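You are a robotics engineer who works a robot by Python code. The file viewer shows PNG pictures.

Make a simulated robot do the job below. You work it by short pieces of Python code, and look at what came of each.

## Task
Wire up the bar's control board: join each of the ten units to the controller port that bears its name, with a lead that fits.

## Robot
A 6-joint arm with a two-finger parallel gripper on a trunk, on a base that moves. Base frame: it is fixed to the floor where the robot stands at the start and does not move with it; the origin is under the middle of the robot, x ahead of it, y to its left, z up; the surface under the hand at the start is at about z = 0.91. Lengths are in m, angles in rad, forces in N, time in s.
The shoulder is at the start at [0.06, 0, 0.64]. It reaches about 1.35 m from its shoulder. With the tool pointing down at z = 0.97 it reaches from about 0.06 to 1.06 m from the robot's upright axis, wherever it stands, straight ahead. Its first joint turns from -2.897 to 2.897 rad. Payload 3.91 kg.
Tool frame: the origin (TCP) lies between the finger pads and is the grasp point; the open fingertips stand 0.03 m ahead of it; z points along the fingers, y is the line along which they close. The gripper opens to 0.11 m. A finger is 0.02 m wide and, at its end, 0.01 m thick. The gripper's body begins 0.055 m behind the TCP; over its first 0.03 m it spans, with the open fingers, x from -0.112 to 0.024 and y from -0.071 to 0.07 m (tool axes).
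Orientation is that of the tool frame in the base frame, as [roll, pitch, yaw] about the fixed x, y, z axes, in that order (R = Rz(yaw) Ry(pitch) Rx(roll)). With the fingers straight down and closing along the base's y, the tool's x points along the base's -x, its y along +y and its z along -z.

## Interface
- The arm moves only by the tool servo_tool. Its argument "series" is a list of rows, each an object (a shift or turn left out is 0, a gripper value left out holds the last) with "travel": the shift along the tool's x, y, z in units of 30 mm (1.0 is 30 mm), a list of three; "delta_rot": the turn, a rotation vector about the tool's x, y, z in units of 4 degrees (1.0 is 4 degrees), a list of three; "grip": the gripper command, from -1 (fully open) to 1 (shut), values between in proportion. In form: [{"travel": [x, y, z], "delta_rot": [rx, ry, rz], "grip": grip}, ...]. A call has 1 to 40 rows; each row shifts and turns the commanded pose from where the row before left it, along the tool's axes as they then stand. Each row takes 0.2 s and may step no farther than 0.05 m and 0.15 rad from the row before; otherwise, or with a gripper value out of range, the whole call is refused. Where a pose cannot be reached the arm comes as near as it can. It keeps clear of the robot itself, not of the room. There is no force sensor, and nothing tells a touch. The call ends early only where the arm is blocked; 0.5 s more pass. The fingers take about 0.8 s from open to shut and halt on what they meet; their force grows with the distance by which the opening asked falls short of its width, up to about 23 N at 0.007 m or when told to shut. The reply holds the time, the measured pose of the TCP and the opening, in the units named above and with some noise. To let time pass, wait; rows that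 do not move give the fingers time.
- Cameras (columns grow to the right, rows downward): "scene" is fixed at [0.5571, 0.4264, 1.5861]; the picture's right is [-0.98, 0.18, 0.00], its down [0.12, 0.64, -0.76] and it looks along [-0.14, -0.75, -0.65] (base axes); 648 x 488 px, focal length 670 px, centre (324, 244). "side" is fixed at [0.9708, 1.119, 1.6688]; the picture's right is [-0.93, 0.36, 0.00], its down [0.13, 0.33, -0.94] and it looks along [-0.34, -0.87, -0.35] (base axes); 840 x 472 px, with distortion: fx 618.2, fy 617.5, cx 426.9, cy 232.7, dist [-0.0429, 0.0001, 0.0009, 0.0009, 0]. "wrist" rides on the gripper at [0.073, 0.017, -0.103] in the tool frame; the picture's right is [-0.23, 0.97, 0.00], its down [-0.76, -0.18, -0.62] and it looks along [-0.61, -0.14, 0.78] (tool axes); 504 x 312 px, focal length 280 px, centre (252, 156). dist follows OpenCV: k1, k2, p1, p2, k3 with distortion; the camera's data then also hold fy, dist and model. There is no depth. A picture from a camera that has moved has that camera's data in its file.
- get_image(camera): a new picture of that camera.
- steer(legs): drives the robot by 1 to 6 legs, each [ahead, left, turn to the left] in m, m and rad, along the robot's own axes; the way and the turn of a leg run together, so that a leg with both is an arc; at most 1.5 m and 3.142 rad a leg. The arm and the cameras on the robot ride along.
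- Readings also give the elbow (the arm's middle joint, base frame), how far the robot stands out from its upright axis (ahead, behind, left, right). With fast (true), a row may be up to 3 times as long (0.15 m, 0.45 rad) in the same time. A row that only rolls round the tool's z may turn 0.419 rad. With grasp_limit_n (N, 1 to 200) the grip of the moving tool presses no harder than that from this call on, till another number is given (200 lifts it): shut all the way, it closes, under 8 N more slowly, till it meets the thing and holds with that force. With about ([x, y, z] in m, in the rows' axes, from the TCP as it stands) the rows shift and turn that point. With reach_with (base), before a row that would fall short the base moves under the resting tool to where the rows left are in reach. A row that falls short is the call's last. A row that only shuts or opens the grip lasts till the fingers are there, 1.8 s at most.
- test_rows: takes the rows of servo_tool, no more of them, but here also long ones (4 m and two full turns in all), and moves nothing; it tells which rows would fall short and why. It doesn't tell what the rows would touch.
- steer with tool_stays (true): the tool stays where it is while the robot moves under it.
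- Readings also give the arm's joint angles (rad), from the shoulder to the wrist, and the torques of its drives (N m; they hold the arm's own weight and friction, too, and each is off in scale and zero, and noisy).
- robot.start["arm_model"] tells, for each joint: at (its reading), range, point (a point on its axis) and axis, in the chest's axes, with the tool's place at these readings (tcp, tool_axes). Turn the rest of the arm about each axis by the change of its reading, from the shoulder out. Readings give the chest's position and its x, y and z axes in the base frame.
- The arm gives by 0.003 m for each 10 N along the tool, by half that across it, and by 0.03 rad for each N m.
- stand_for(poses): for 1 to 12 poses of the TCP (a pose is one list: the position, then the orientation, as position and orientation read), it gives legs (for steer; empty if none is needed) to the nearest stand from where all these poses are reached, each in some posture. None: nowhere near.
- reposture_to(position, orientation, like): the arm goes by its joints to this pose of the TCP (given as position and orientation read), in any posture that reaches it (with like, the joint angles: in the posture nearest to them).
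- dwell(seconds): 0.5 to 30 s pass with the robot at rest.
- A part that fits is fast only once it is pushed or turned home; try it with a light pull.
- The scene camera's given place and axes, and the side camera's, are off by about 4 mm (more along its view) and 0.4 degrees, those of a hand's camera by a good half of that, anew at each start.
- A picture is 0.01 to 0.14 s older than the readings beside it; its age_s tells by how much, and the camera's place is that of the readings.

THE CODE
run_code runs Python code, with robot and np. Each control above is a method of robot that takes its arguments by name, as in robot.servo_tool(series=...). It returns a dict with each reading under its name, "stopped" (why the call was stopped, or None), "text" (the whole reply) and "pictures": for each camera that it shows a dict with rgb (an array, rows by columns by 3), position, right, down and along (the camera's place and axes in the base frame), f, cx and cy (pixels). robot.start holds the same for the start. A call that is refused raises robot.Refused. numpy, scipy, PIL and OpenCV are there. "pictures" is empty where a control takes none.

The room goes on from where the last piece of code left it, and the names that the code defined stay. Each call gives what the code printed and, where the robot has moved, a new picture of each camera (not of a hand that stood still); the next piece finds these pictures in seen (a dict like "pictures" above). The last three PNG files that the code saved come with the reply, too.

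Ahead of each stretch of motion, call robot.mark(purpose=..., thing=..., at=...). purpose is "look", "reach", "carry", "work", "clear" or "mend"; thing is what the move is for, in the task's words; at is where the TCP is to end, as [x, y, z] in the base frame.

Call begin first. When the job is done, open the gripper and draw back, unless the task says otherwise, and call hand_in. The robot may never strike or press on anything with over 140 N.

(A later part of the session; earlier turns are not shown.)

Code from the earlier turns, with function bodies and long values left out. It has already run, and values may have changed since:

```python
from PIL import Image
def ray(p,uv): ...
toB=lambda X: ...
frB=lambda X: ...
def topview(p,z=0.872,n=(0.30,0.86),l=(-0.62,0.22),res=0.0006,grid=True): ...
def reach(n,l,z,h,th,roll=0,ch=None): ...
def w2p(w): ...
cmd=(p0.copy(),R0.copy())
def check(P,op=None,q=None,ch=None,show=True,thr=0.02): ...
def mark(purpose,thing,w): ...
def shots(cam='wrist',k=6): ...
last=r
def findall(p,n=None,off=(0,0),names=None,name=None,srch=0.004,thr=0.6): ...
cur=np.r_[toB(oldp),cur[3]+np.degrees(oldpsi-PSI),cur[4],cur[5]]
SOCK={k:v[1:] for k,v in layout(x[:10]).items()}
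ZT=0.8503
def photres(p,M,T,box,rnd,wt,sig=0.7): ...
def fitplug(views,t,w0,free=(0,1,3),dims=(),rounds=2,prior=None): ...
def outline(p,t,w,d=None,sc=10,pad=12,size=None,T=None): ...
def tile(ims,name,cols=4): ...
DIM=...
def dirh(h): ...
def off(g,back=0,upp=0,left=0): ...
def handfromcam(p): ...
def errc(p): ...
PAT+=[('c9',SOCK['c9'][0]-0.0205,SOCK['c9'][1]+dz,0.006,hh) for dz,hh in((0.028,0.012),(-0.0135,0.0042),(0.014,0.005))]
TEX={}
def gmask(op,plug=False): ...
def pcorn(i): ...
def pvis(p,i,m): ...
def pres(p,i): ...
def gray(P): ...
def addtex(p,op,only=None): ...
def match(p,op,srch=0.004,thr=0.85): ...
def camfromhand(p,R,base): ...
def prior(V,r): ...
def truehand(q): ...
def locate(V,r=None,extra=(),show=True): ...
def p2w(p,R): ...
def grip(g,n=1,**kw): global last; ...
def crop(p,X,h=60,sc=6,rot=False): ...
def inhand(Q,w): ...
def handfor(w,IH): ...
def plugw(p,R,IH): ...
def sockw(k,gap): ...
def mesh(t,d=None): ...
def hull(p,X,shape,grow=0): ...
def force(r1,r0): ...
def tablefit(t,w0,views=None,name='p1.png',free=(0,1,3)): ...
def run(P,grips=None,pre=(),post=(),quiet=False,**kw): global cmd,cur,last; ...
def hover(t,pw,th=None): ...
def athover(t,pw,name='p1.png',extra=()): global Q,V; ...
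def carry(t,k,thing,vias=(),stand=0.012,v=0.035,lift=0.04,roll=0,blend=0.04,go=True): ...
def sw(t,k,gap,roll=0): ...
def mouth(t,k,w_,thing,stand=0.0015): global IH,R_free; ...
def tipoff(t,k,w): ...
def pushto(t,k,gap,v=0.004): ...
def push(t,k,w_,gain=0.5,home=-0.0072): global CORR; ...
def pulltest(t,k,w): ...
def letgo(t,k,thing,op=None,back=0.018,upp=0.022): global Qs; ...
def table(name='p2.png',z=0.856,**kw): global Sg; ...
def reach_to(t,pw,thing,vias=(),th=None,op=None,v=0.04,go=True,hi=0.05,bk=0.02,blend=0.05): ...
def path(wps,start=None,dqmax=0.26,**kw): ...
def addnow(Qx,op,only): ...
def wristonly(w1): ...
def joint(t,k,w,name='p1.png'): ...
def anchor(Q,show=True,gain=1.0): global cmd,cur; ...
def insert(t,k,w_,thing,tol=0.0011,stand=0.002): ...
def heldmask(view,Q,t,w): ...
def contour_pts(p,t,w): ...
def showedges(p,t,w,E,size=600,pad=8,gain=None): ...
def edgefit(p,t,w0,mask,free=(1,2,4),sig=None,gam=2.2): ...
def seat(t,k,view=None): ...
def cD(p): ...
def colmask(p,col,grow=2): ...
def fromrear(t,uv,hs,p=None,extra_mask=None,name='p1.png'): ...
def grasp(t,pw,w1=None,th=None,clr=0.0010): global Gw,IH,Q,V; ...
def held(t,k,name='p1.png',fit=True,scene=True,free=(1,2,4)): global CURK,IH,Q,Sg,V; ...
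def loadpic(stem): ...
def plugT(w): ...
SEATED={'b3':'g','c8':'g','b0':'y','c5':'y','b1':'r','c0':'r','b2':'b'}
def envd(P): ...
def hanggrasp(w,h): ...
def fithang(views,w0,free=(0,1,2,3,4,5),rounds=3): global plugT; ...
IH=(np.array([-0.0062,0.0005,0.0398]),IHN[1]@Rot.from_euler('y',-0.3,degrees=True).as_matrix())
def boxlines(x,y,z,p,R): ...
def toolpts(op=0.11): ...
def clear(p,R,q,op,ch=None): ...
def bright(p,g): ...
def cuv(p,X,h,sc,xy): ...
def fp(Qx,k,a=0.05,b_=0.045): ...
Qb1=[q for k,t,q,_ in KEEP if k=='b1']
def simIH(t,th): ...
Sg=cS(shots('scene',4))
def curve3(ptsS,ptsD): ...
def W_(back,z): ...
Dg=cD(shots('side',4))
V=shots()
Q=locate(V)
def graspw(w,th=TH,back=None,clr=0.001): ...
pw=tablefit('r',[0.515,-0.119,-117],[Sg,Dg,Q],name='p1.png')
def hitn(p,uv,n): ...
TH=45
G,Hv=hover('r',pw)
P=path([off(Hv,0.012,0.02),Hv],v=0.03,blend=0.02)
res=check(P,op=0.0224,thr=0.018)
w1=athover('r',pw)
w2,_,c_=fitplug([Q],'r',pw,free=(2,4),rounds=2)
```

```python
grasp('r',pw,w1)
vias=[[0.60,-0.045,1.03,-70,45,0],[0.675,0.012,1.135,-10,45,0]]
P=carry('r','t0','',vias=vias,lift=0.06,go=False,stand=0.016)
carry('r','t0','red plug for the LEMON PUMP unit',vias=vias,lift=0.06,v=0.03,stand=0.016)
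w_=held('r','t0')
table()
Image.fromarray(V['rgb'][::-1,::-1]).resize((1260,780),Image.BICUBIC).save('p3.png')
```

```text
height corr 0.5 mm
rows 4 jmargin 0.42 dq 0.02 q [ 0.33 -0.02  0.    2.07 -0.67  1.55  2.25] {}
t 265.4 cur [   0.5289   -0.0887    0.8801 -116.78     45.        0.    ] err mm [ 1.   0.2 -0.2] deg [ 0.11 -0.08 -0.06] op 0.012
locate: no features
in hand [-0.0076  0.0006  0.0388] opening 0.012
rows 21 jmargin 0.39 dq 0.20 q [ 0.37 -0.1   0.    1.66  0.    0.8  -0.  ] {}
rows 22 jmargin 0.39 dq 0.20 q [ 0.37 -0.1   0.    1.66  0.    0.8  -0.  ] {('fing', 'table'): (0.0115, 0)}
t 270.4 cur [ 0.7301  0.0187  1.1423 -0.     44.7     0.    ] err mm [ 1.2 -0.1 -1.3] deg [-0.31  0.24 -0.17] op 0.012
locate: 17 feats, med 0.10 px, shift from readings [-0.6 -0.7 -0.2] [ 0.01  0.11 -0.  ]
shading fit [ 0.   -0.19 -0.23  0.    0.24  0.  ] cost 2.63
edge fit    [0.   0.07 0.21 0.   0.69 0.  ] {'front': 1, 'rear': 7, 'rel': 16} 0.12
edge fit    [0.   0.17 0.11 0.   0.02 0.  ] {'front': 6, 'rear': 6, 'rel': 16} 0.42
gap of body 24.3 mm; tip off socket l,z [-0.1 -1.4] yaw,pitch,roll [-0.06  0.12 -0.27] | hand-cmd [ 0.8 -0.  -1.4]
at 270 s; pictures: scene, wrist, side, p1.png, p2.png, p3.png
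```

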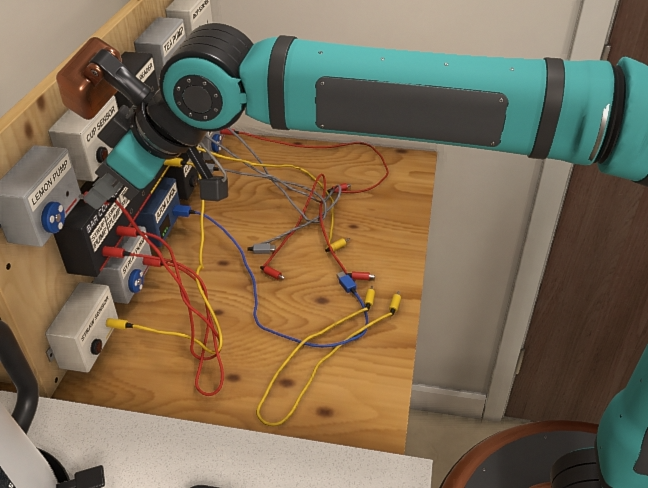

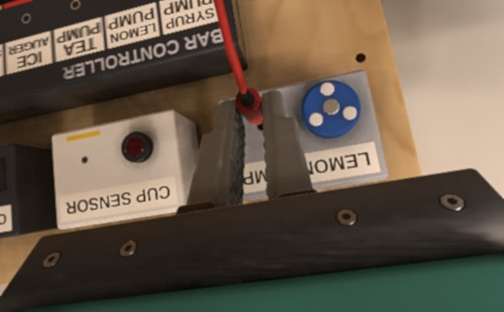

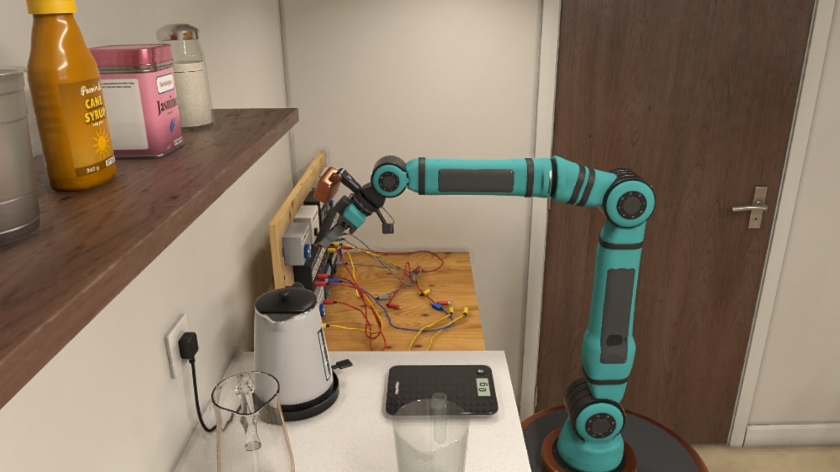

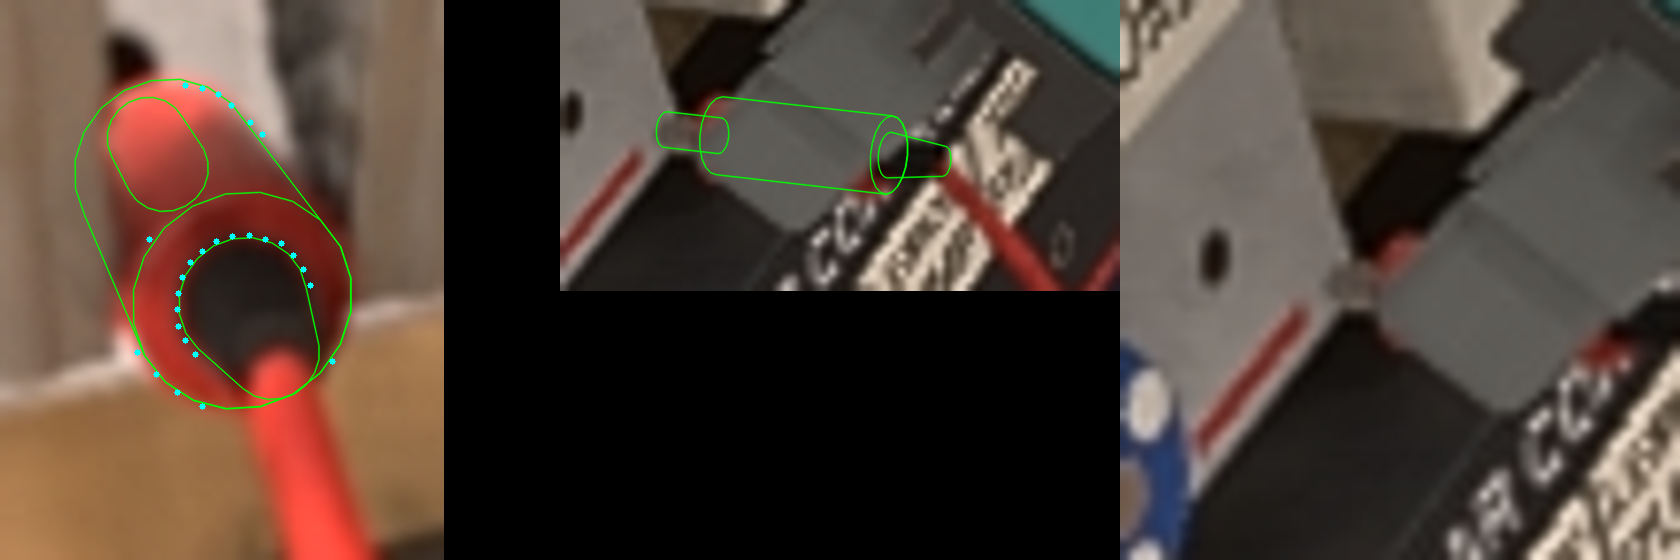

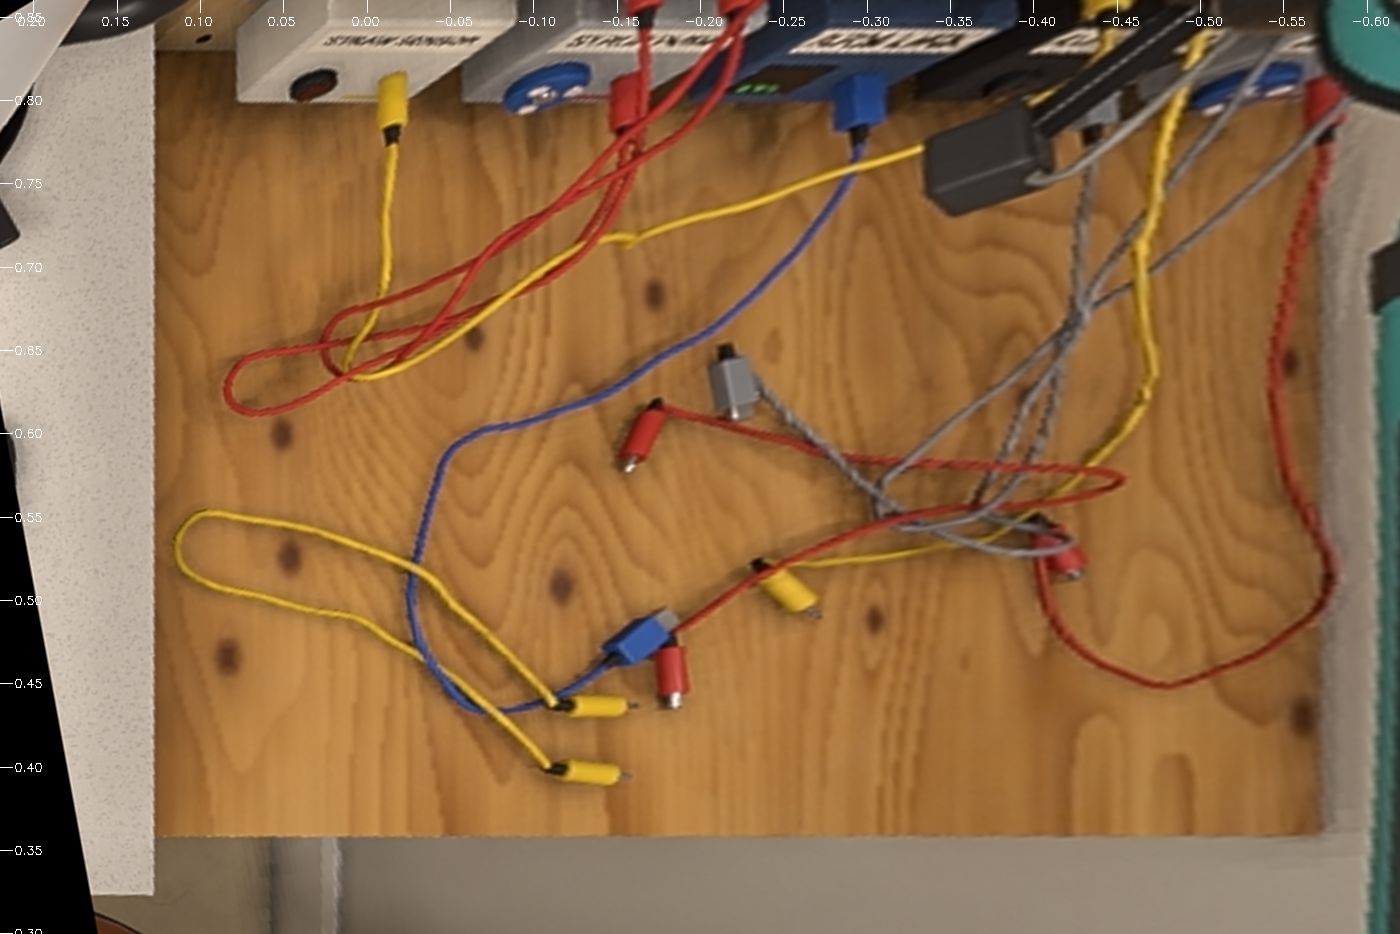

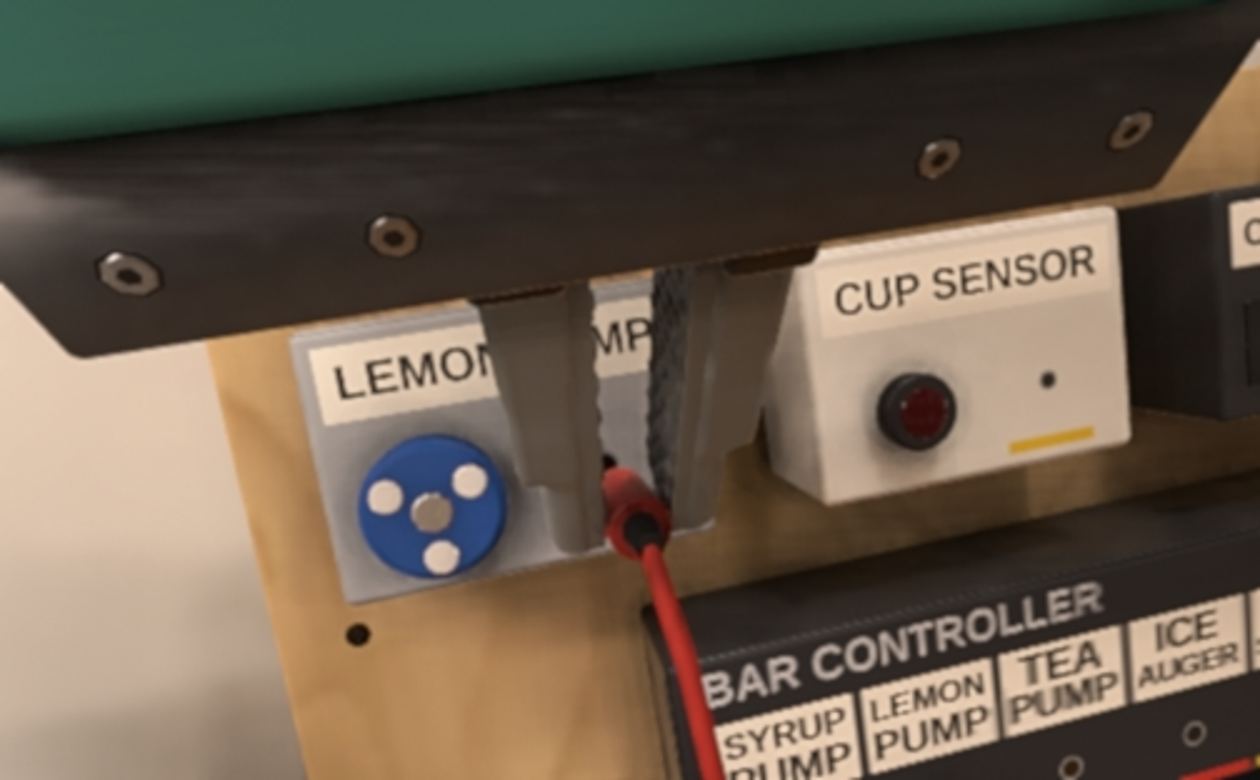

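```python
o=findall(Q,names=['t1','c2','c3'])
for k,v in o.items(): print(k,(np.array(v[1:3])-SOCK[k]).round(5)*1e3,v[3])
tile([fp(Q,'t0'),fp(Qb1[0],'b1')],'p2.png',2)
tile([sockview(Q,'t0'),sockview(Q,'t1')],'p3.png',2)
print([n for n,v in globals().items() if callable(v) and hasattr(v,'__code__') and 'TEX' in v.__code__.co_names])
print([(PAT[i][0],round(PAT[i][1],3),round(TEX[i][0]*1e3,2) if i in TEX else None) for i in range(len(PAT)) if PAT[i][2]>1.06])
```

```text
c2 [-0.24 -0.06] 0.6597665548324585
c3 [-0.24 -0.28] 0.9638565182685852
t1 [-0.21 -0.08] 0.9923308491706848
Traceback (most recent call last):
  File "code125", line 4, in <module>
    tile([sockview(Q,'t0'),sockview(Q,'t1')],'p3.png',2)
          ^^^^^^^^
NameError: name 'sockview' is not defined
at 270 s; pictures: p2.png
```

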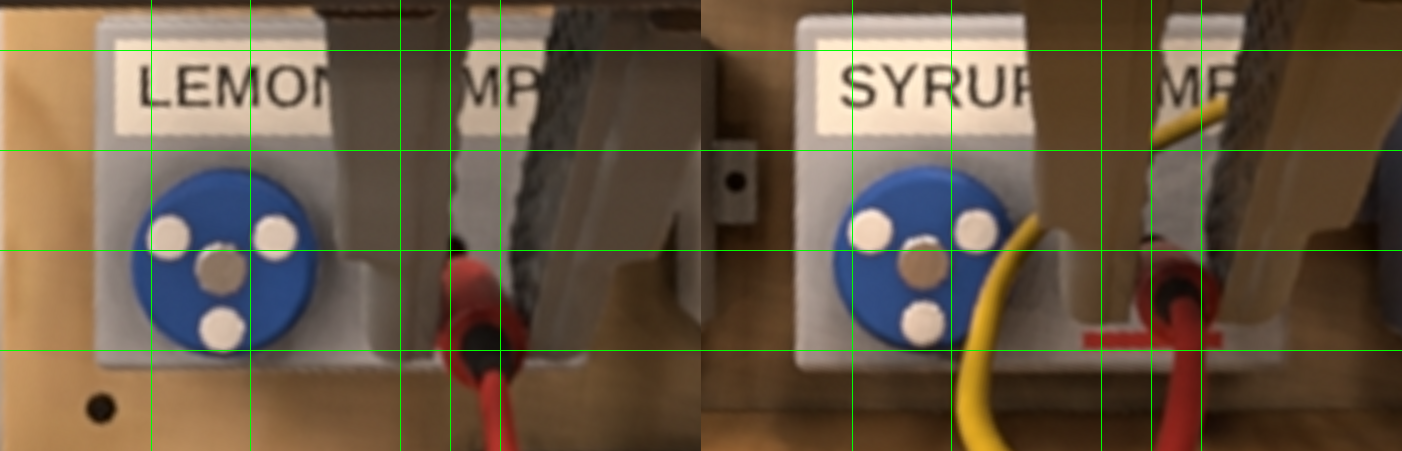

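```python
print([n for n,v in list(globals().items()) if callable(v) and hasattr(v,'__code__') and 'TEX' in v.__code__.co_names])
print([(PAT[i][0],round(PAT[i][1],3),round(TEX[i][0]*1e3,2) if i in TEX else None) for i in range(len(PAT)) if PAT[i][2]>1.06])
Qt0=Q
w_[2]-=0.0001
w_=insert('r','t0',w_,'red plug into the LEMON PUMP unit')
```

```text
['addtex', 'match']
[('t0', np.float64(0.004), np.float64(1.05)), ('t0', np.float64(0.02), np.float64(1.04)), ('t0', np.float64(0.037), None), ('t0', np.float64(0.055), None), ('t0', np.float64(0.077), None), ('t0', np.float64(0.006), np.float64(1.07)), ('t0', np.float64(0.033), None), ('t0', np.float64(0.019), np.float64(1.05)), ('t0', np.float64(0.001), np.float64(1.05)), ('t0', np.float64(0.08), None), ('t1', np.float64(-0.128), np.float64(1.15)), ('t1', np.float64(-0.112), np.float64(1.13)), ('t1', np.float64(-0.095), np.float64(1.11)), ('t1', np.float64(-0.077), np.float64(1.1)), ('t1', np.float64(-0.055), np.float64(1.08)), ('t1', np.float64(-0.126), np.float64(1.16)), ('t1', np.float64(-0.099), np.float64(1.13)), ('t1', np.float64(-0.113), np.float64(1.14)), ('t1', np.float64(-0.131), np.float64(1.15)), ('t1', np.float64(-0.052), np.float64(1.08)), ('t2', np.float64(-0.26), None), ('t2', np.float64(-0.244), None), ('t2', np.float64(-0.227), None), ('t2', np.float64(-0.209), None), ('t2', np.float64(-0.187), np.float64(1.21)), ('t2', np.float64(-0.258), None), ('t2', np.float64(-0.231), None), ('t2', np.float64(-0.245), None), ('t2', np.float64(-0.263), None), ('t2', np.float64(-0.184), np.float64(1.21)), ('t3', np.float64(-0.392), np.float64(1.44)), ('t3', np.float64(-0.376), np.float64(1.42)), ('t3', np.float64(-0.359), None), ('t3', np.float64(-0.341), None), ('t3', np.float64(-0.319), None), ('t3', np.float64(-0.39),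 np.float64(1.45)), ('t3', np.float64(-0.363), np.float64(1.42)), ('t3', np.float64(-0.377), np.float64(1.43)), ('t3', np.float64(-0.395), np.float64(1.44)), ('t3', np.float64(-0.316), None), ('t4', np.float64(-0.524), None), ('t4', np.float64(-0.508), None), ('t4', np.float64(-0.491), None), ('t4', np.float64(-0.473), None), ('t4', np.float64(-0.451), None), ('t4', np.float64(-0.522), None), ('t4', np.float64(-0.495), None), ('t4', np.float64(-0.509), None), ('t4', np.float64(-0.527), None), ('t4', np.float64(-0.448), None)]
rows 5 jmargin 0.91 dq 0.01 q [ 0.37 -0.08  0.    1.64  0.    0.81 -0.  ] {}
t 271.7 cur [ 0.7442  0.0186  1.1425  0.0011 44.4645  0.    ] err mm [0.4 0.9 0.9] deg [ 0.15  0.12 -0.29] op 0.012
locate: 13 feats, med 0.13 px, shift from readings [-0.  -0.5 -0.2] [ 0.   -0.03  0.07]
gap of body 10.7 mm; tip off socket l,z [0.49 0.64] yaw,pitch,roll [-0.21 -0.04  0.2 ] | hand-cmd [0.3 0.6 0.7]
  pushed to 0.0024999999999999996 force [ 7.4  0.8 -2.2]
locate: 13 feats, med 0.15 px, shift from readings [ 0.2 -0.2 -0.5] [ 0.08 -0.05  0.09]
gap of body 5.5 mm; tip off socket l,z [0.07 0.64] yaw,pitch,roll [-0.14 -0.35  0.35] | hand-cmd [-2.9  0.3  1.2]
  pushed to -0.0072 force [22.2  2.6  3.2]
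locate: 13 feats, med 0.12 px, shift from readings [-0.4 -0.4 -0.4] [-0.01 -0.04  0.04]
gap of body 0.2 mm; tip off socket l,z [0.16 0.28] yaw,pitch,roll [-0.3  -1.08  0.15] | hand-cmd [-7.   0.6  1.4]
at 274 s; pictures: scene, wrist, side, p1.png
```

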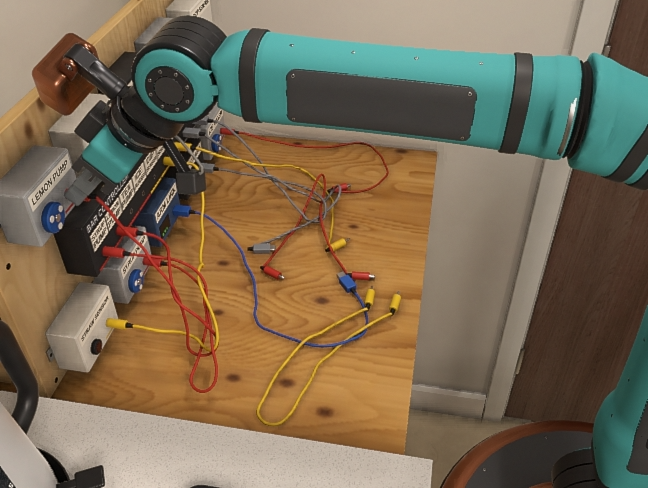

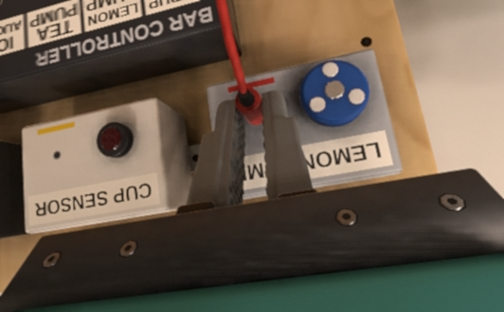

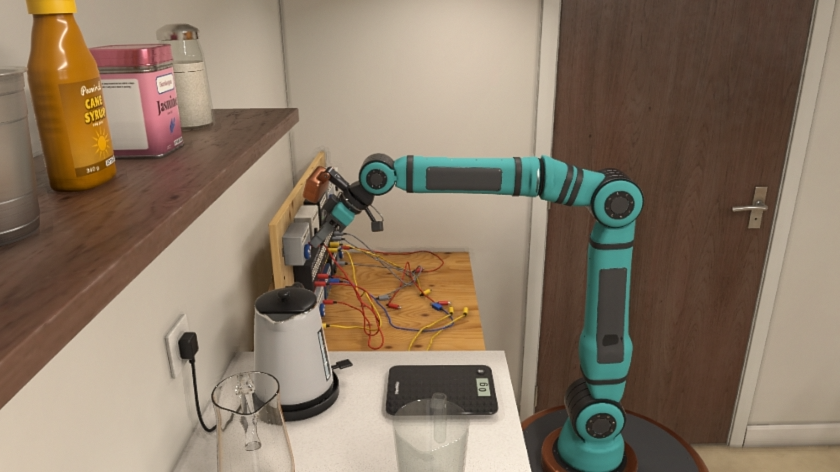

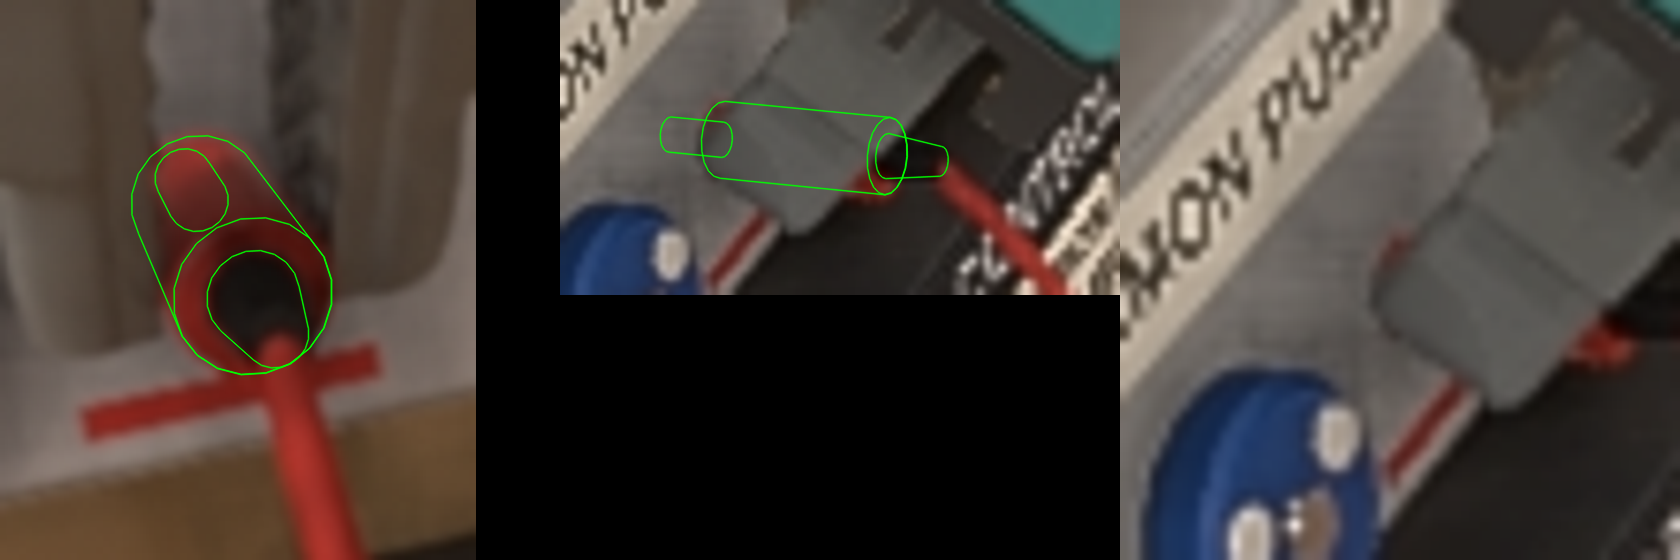

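```python
if pulltest('r','t0',w_):
    letgo('r','t0','red plug in the LEMON PUMP unit',op=0.019,back=0.03,upp=0.026);SEATED['t0']='r';CURK=None
table();Dg=cD(shots('side',4))
pw=tablefit('y',[0.436,-0.156,-90],[Sg,Dg],name='p3.png')
```

```text
pull: force [-1.   1.9 -2.2]
locate: 11 feats, med 0.09 px, shift from readings [-0.5 -0.8 -0.6] [ 0.08 -0.06  0.04]
gap of body 0.2 mm; tip off socket l,z [0.05 0.32] yaw,pitch,roll [-0.34 -0.09  0.17] | hand-cmd [1.6 0.2 0.4]
  came out by -0.04 mm
locate: 12 feats, med 0.10 px, shift from readings [ 0.3 -0.5 -0.3] [ 0.11 -0.08  0.02]
seated plug off [ 0.   -0.34  0.39 -0.52  2.22  0.  ] cost 4.71
plug y [  0.4369  -0.1484   0.8563 -95.0003   0.       0.    ] cost 9.43
at 277 s; pictures: scene, wrist, side, p1.png, p2.png, p3.png
```

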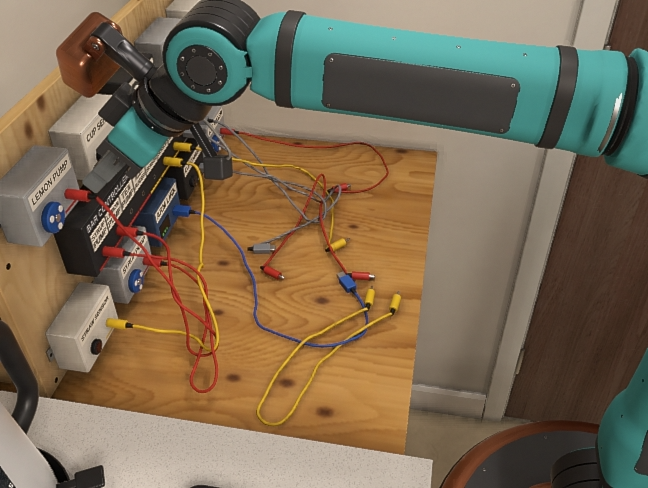

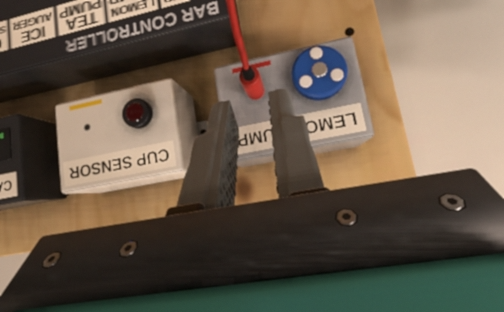

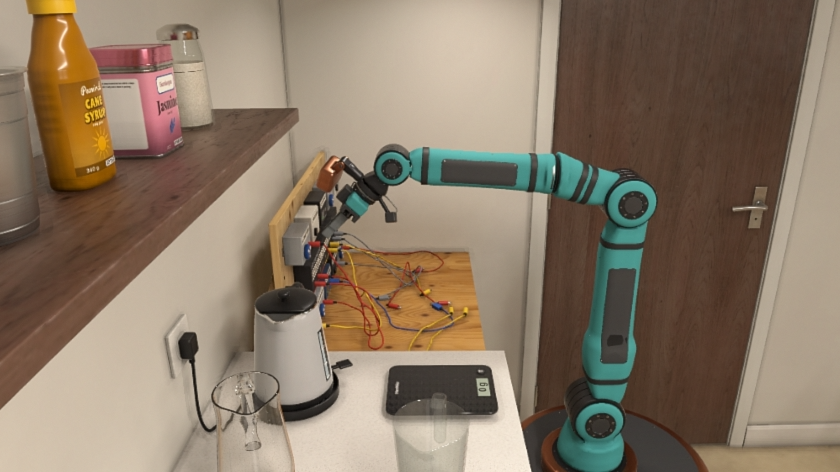

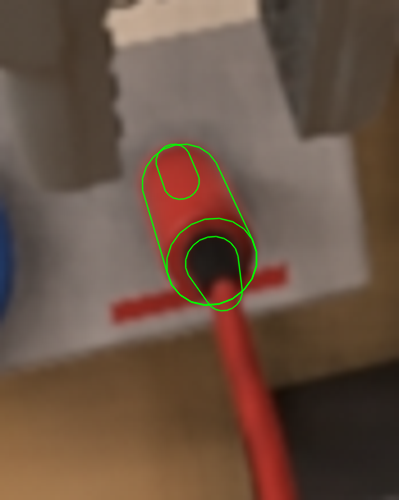

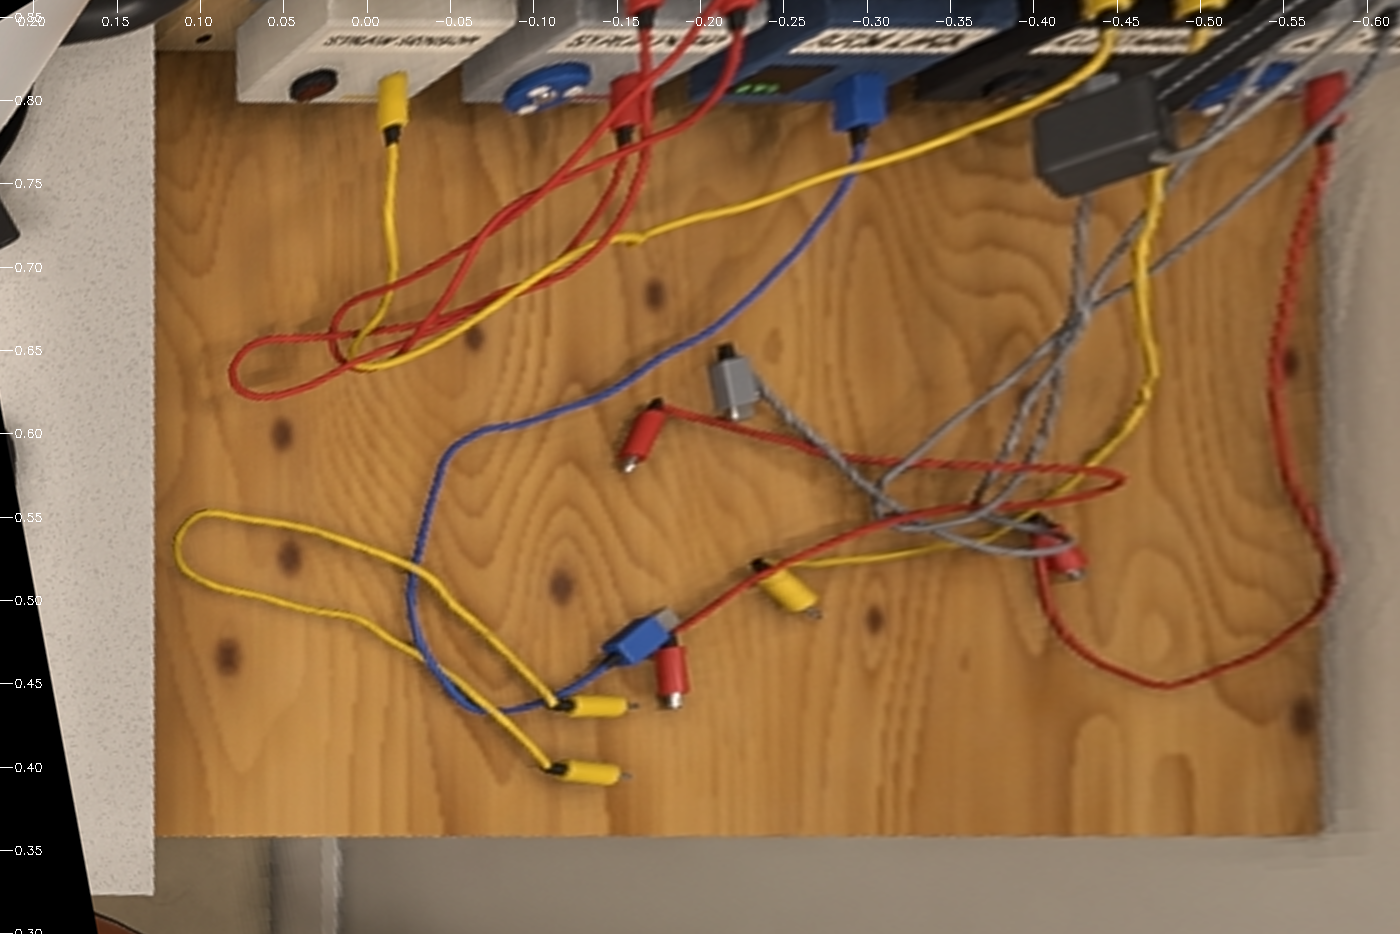

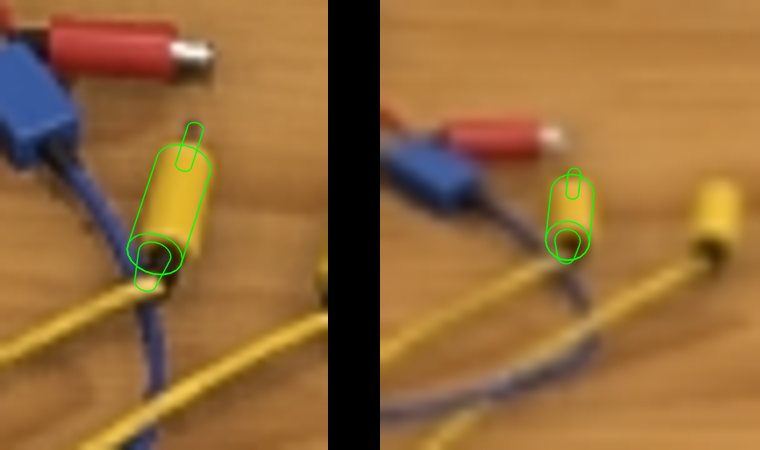

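```python
TH=53.5
print(addtex(Qt0,0.012,only=['t0','t1']))
pw=tablefit('y',[0.4362,-0.1515,-88],[Sg],name='p3.png')
vias=[[0.62,0.0,1.12,-20,48,0],[0.48,-0.08,1.0,-75,53,0]]
P=reach_to('y',pw,'',vias=vias,op=0.0185,hi=0.04,bk=0.015,go=False)
```

```text
11
plug y [  0.4375  -0.1493   0.8563 -88.2999   0.       0.    ] cost 9.40
rows 16 jmargin 0.23 dq 0.22 q [ 0.27 -0.3   0.    2.34 -0.96  1.36  1.99] {}
at 277 s; pictures: p3.png
```

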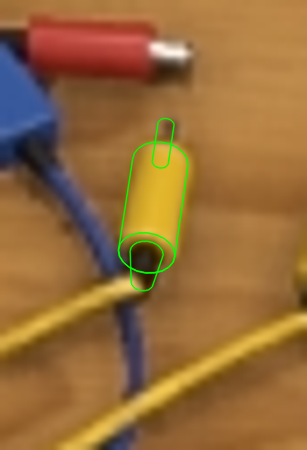

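```python
pw[:2]=[0.4368,-0.1500]
reach_to('y',pw,'yellow plug for the CUP SENSOR port',vias=vias,op=0.0185,hi=0.04,bk=0.015)
w1=athover('y',pw)
Image.fromarray(V['rgb'][::-1,::-1]).resize((1260,780),Image.BICUBIC).save('p3.png')
Image.fromarray(topview(Q,0.855,n=(0.40,0.50),l=(-0.20,-0.08),res=0.00015)).save('p2.png')
```

```text
rows 16 jmargin 0.23 dq 0.22 q [ 0.27 -0.3   0.    2.34 -0.96  1.35  1.99] {}
t 280.7 cur [  0.4355  -0.1059   0.8952 -88.2999  53.5      0.    ] err mm [ 0.9  1.5 -0.2] deg [-0.12 -0.16  0.01] op 0.0189
locate: 6 feats, med 0.07 px, shift from readings [0. 0. 0.] [0.01 0.01 0.01]
wrist fit: along 2.8 left -1.1 mm, heading -91.2 (-2.9) cost 7.22 | hand-cmd [0.7 1.4 0.5]
at 281 s; pictures: scene, wrist, side, p1.png, p3.png, p2.png
```

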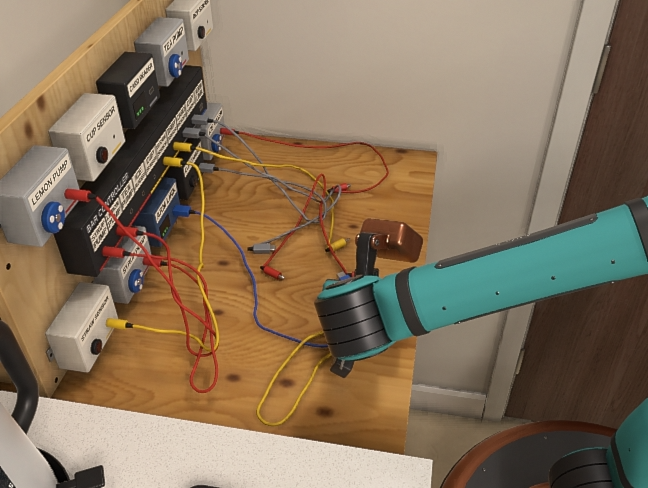

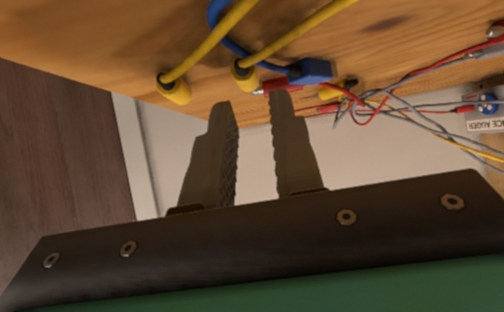

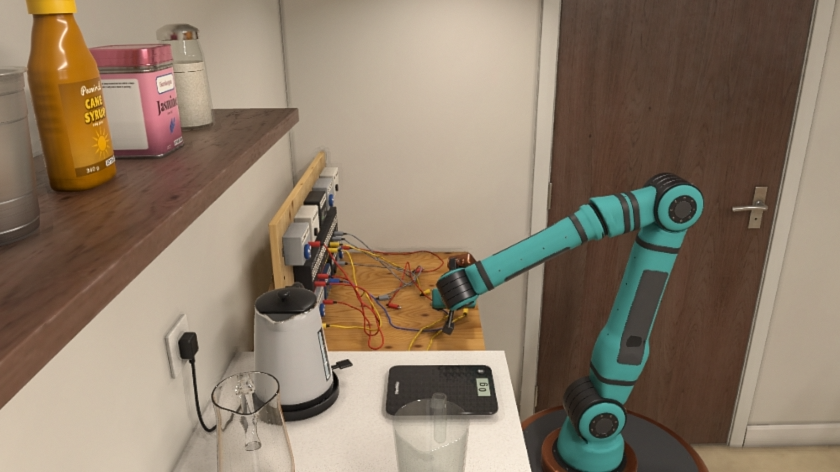

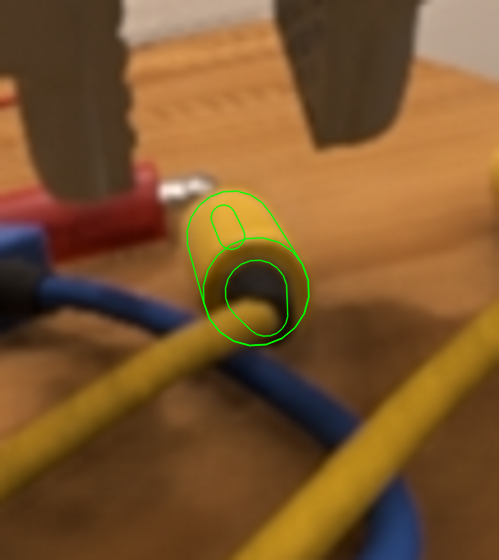

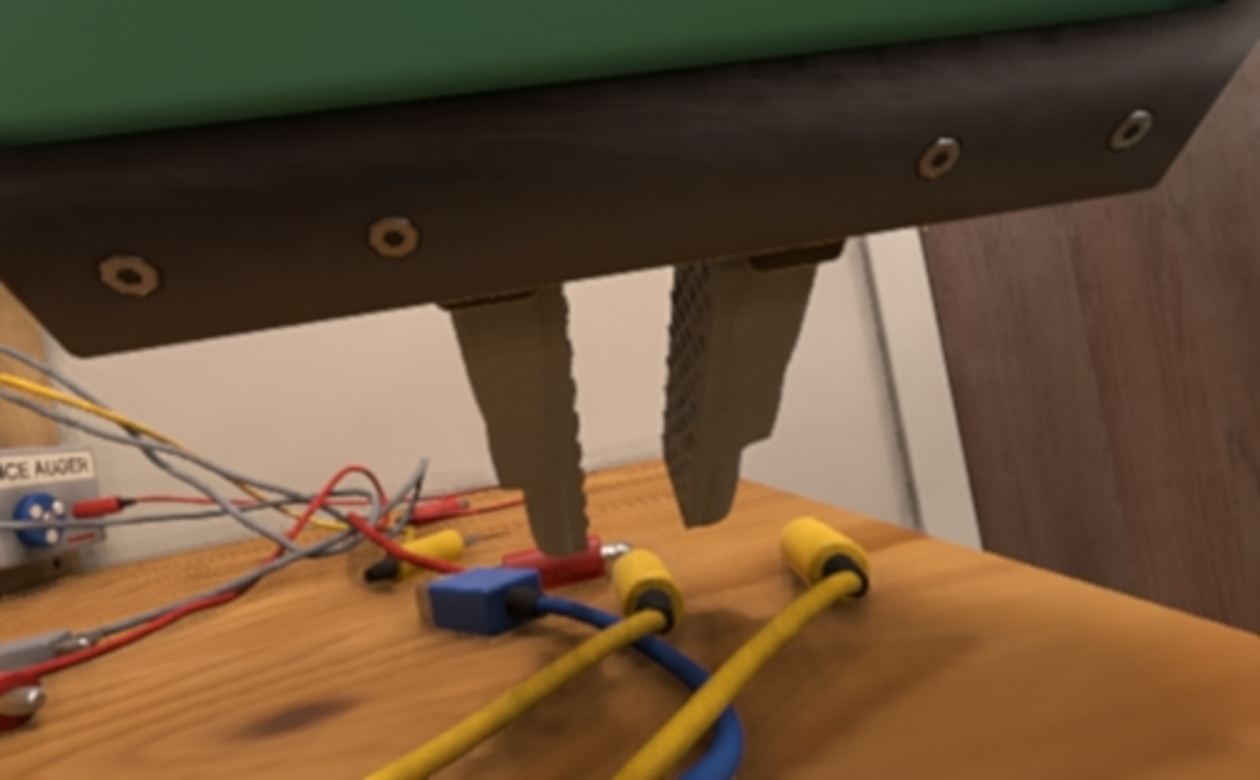

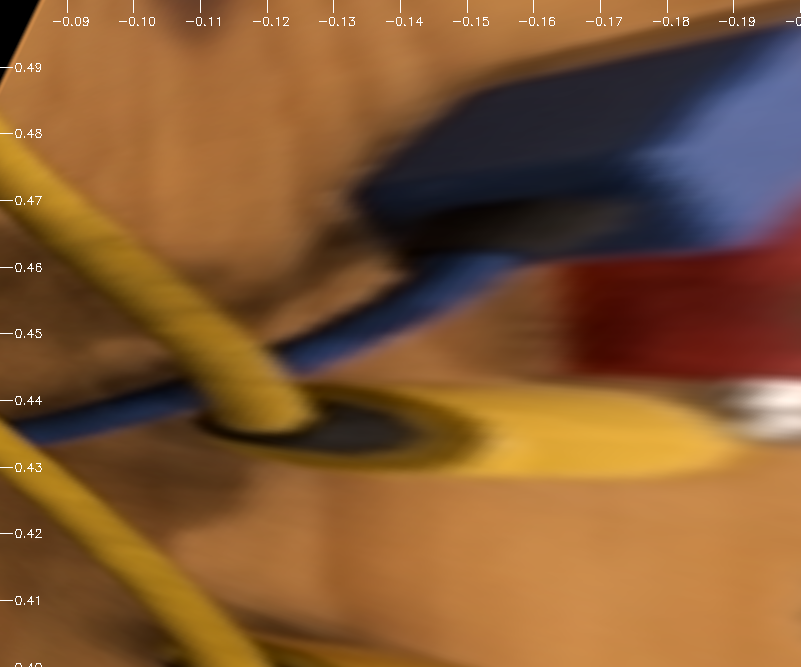

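```python
anchor(Q,False)
wq=np.array([0.4358,-0.1505,pw[2],-90,0,0]);G0=graspw(wq,TH,clr=0.0012)
wq2=off(wq,0,0,-0.0085);G1_=graspw(wq2,TH,clr=0.0012)
P=path([off(G0,0,0.0068),off(G1_,0,0.0058),G1_],v=0.007,blend=0.002);check(P,thr=0.0001);print(P[:,:3].round(4))
run(P,post=[{},{'grip':1.0}]);V=shots();Q=locate(V)
def setIH(t,w,dz=0):
    global IH,Gw
    w=np.array(w,float);p,R=cmd;w[2]=ZT+DIM[t]['H']/2+(0.0012 if t in'ry' else 0.0018)+dz;w[3]=cur[3];w[5]=cur[5];w[4]=0.3 if t in'ry' else 1.4
    o,Rp=plugT(w);IH=(R.T@(o-p),R.T@Rp);IH[0][1]=0.0006;print('in hand',IH[0],'opening',last['opening']);Gw=w
setIH('y',wq2)
tile([outline(Q,'y',plugw(*truehand(Q),IH),size=600,pad=40)[::-1,::-1]],'p1.png')
```

```text
rows 7 jmargin 0.20 dq 0.01 q [ 0.29 -0.3   0.    2.37 -0.97  1.34  2.02] {}
[[ 0.4361 -0.1058  0.8941]
 [ 0.436  -0.1085  0.8909]
 [ 0.4359 -0.1124  0.8864]
 [ 0.4321 -0.1143  0.8838]
 [ 0.4275 -0.1143  0.8824]
 [ 0.4273 -0.1143  0.8791]
 [ 0.4273 -0.1143  0.8774]]
t 283.4 cur [  0.4273  -0.1143   0.8774 -90.      53.5      0.    ] err mm [-0.1 -0.7 -0.2] deg [ 0.16  0.12 -0.27] op 0.0119
locate: 3 feats, med 0.21 px, shift from readings [-0.3 -0.1 -0.2] [-0.01 -0.06 -0.08]
in hand [-0.0055  0.0006  0.0409] opening 0.0119
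at 283 s; pictures: scene, wrist, side, p1.png
```

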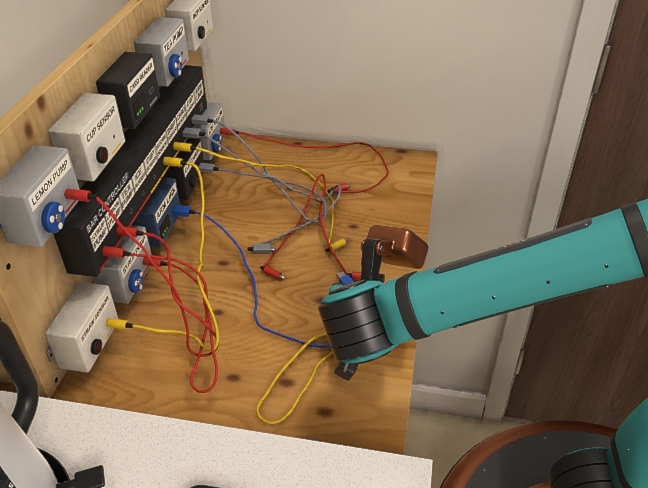

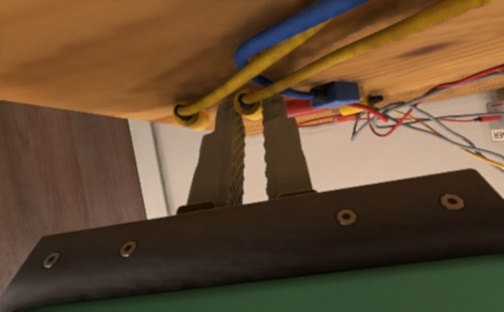

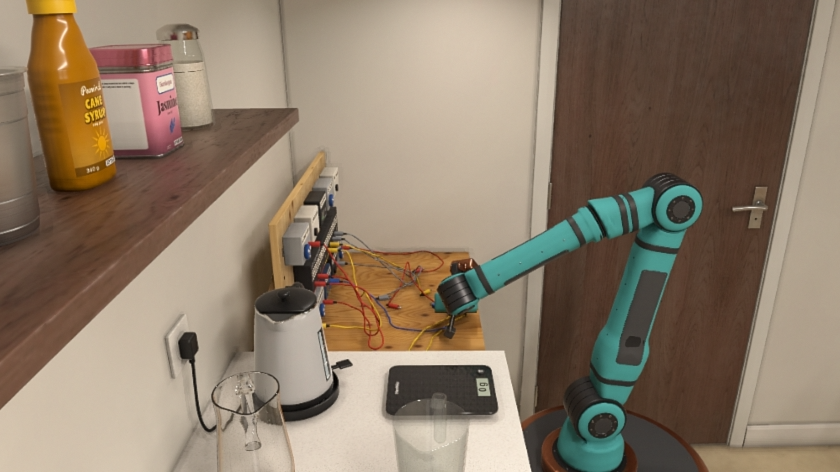

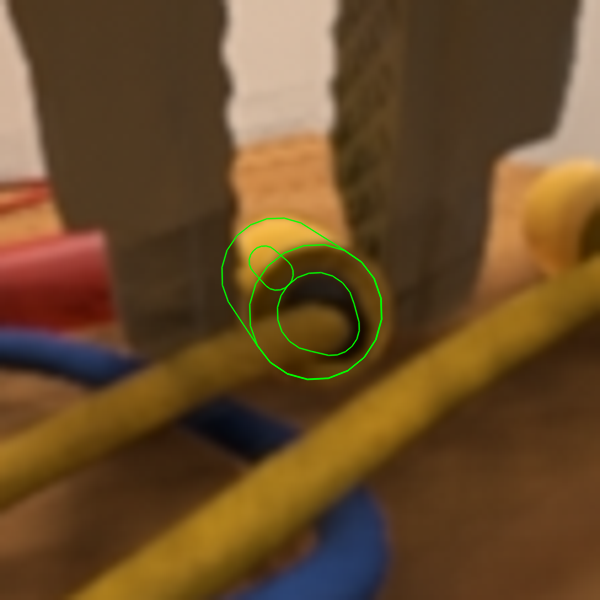

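```python
vias=[[0.52,-0.145,1.0,-45,53.3,0],[0.64,-0.195,1.03,-4,53.2,0]]
carry('y','c4','yellow plug for the CUP SENSOR port',vias=vias,lift=0.07,v=0.03)
w_=held('y','c4')
table()
Image.fromarray(V['rgb'][::-1,::-1]).resize((1260,780),Image.BICUBIC).save('p3.png')
```

```text
rows 21 jmargin 0.21 dq 0.26 q [ 0.78 -0.05  0.    1.89  0.68  0.53 -0.87] {('fing', 'table'): (0.0115, 0)}
t 288.9 cur [ 0.7278 -0.2009  1.0161  0.     53.2     0.    ] err mm [ 1.  -0.3 -1.7] deg [ 0.05  0.03 -0.19] op 0.0119
locate: 29 feats, med 0.27 px, shift from readings [-0.2 -0.2 -1.3] [-0.1   0.02 -0.02]
shading fit [ 0.   -0.37  0.09  0.    0.37  0.  ] cost 1.97
edge fit    [ 0.   -0.28  0.22  0.    1.22  0.  ] {'front': 6, 'rear': 1, 'rel': 15} 0.21
edge fit    [ 0.   -0.21  0.12  0.    0.44  0.  ] {'front': 8, 'rear': 3, 'rel': 14} 0.42
gap of body 23.3 mm; tip off socket l,z [-1.14 -2.39] yaw,pitch,roll [-0.21  0.6   0.05] | hand-cmd [ 0.6 -0.7 -2.5]
at 289 s; pictures: scene, wrist, side, p1.png, p2.png, p3.png
```

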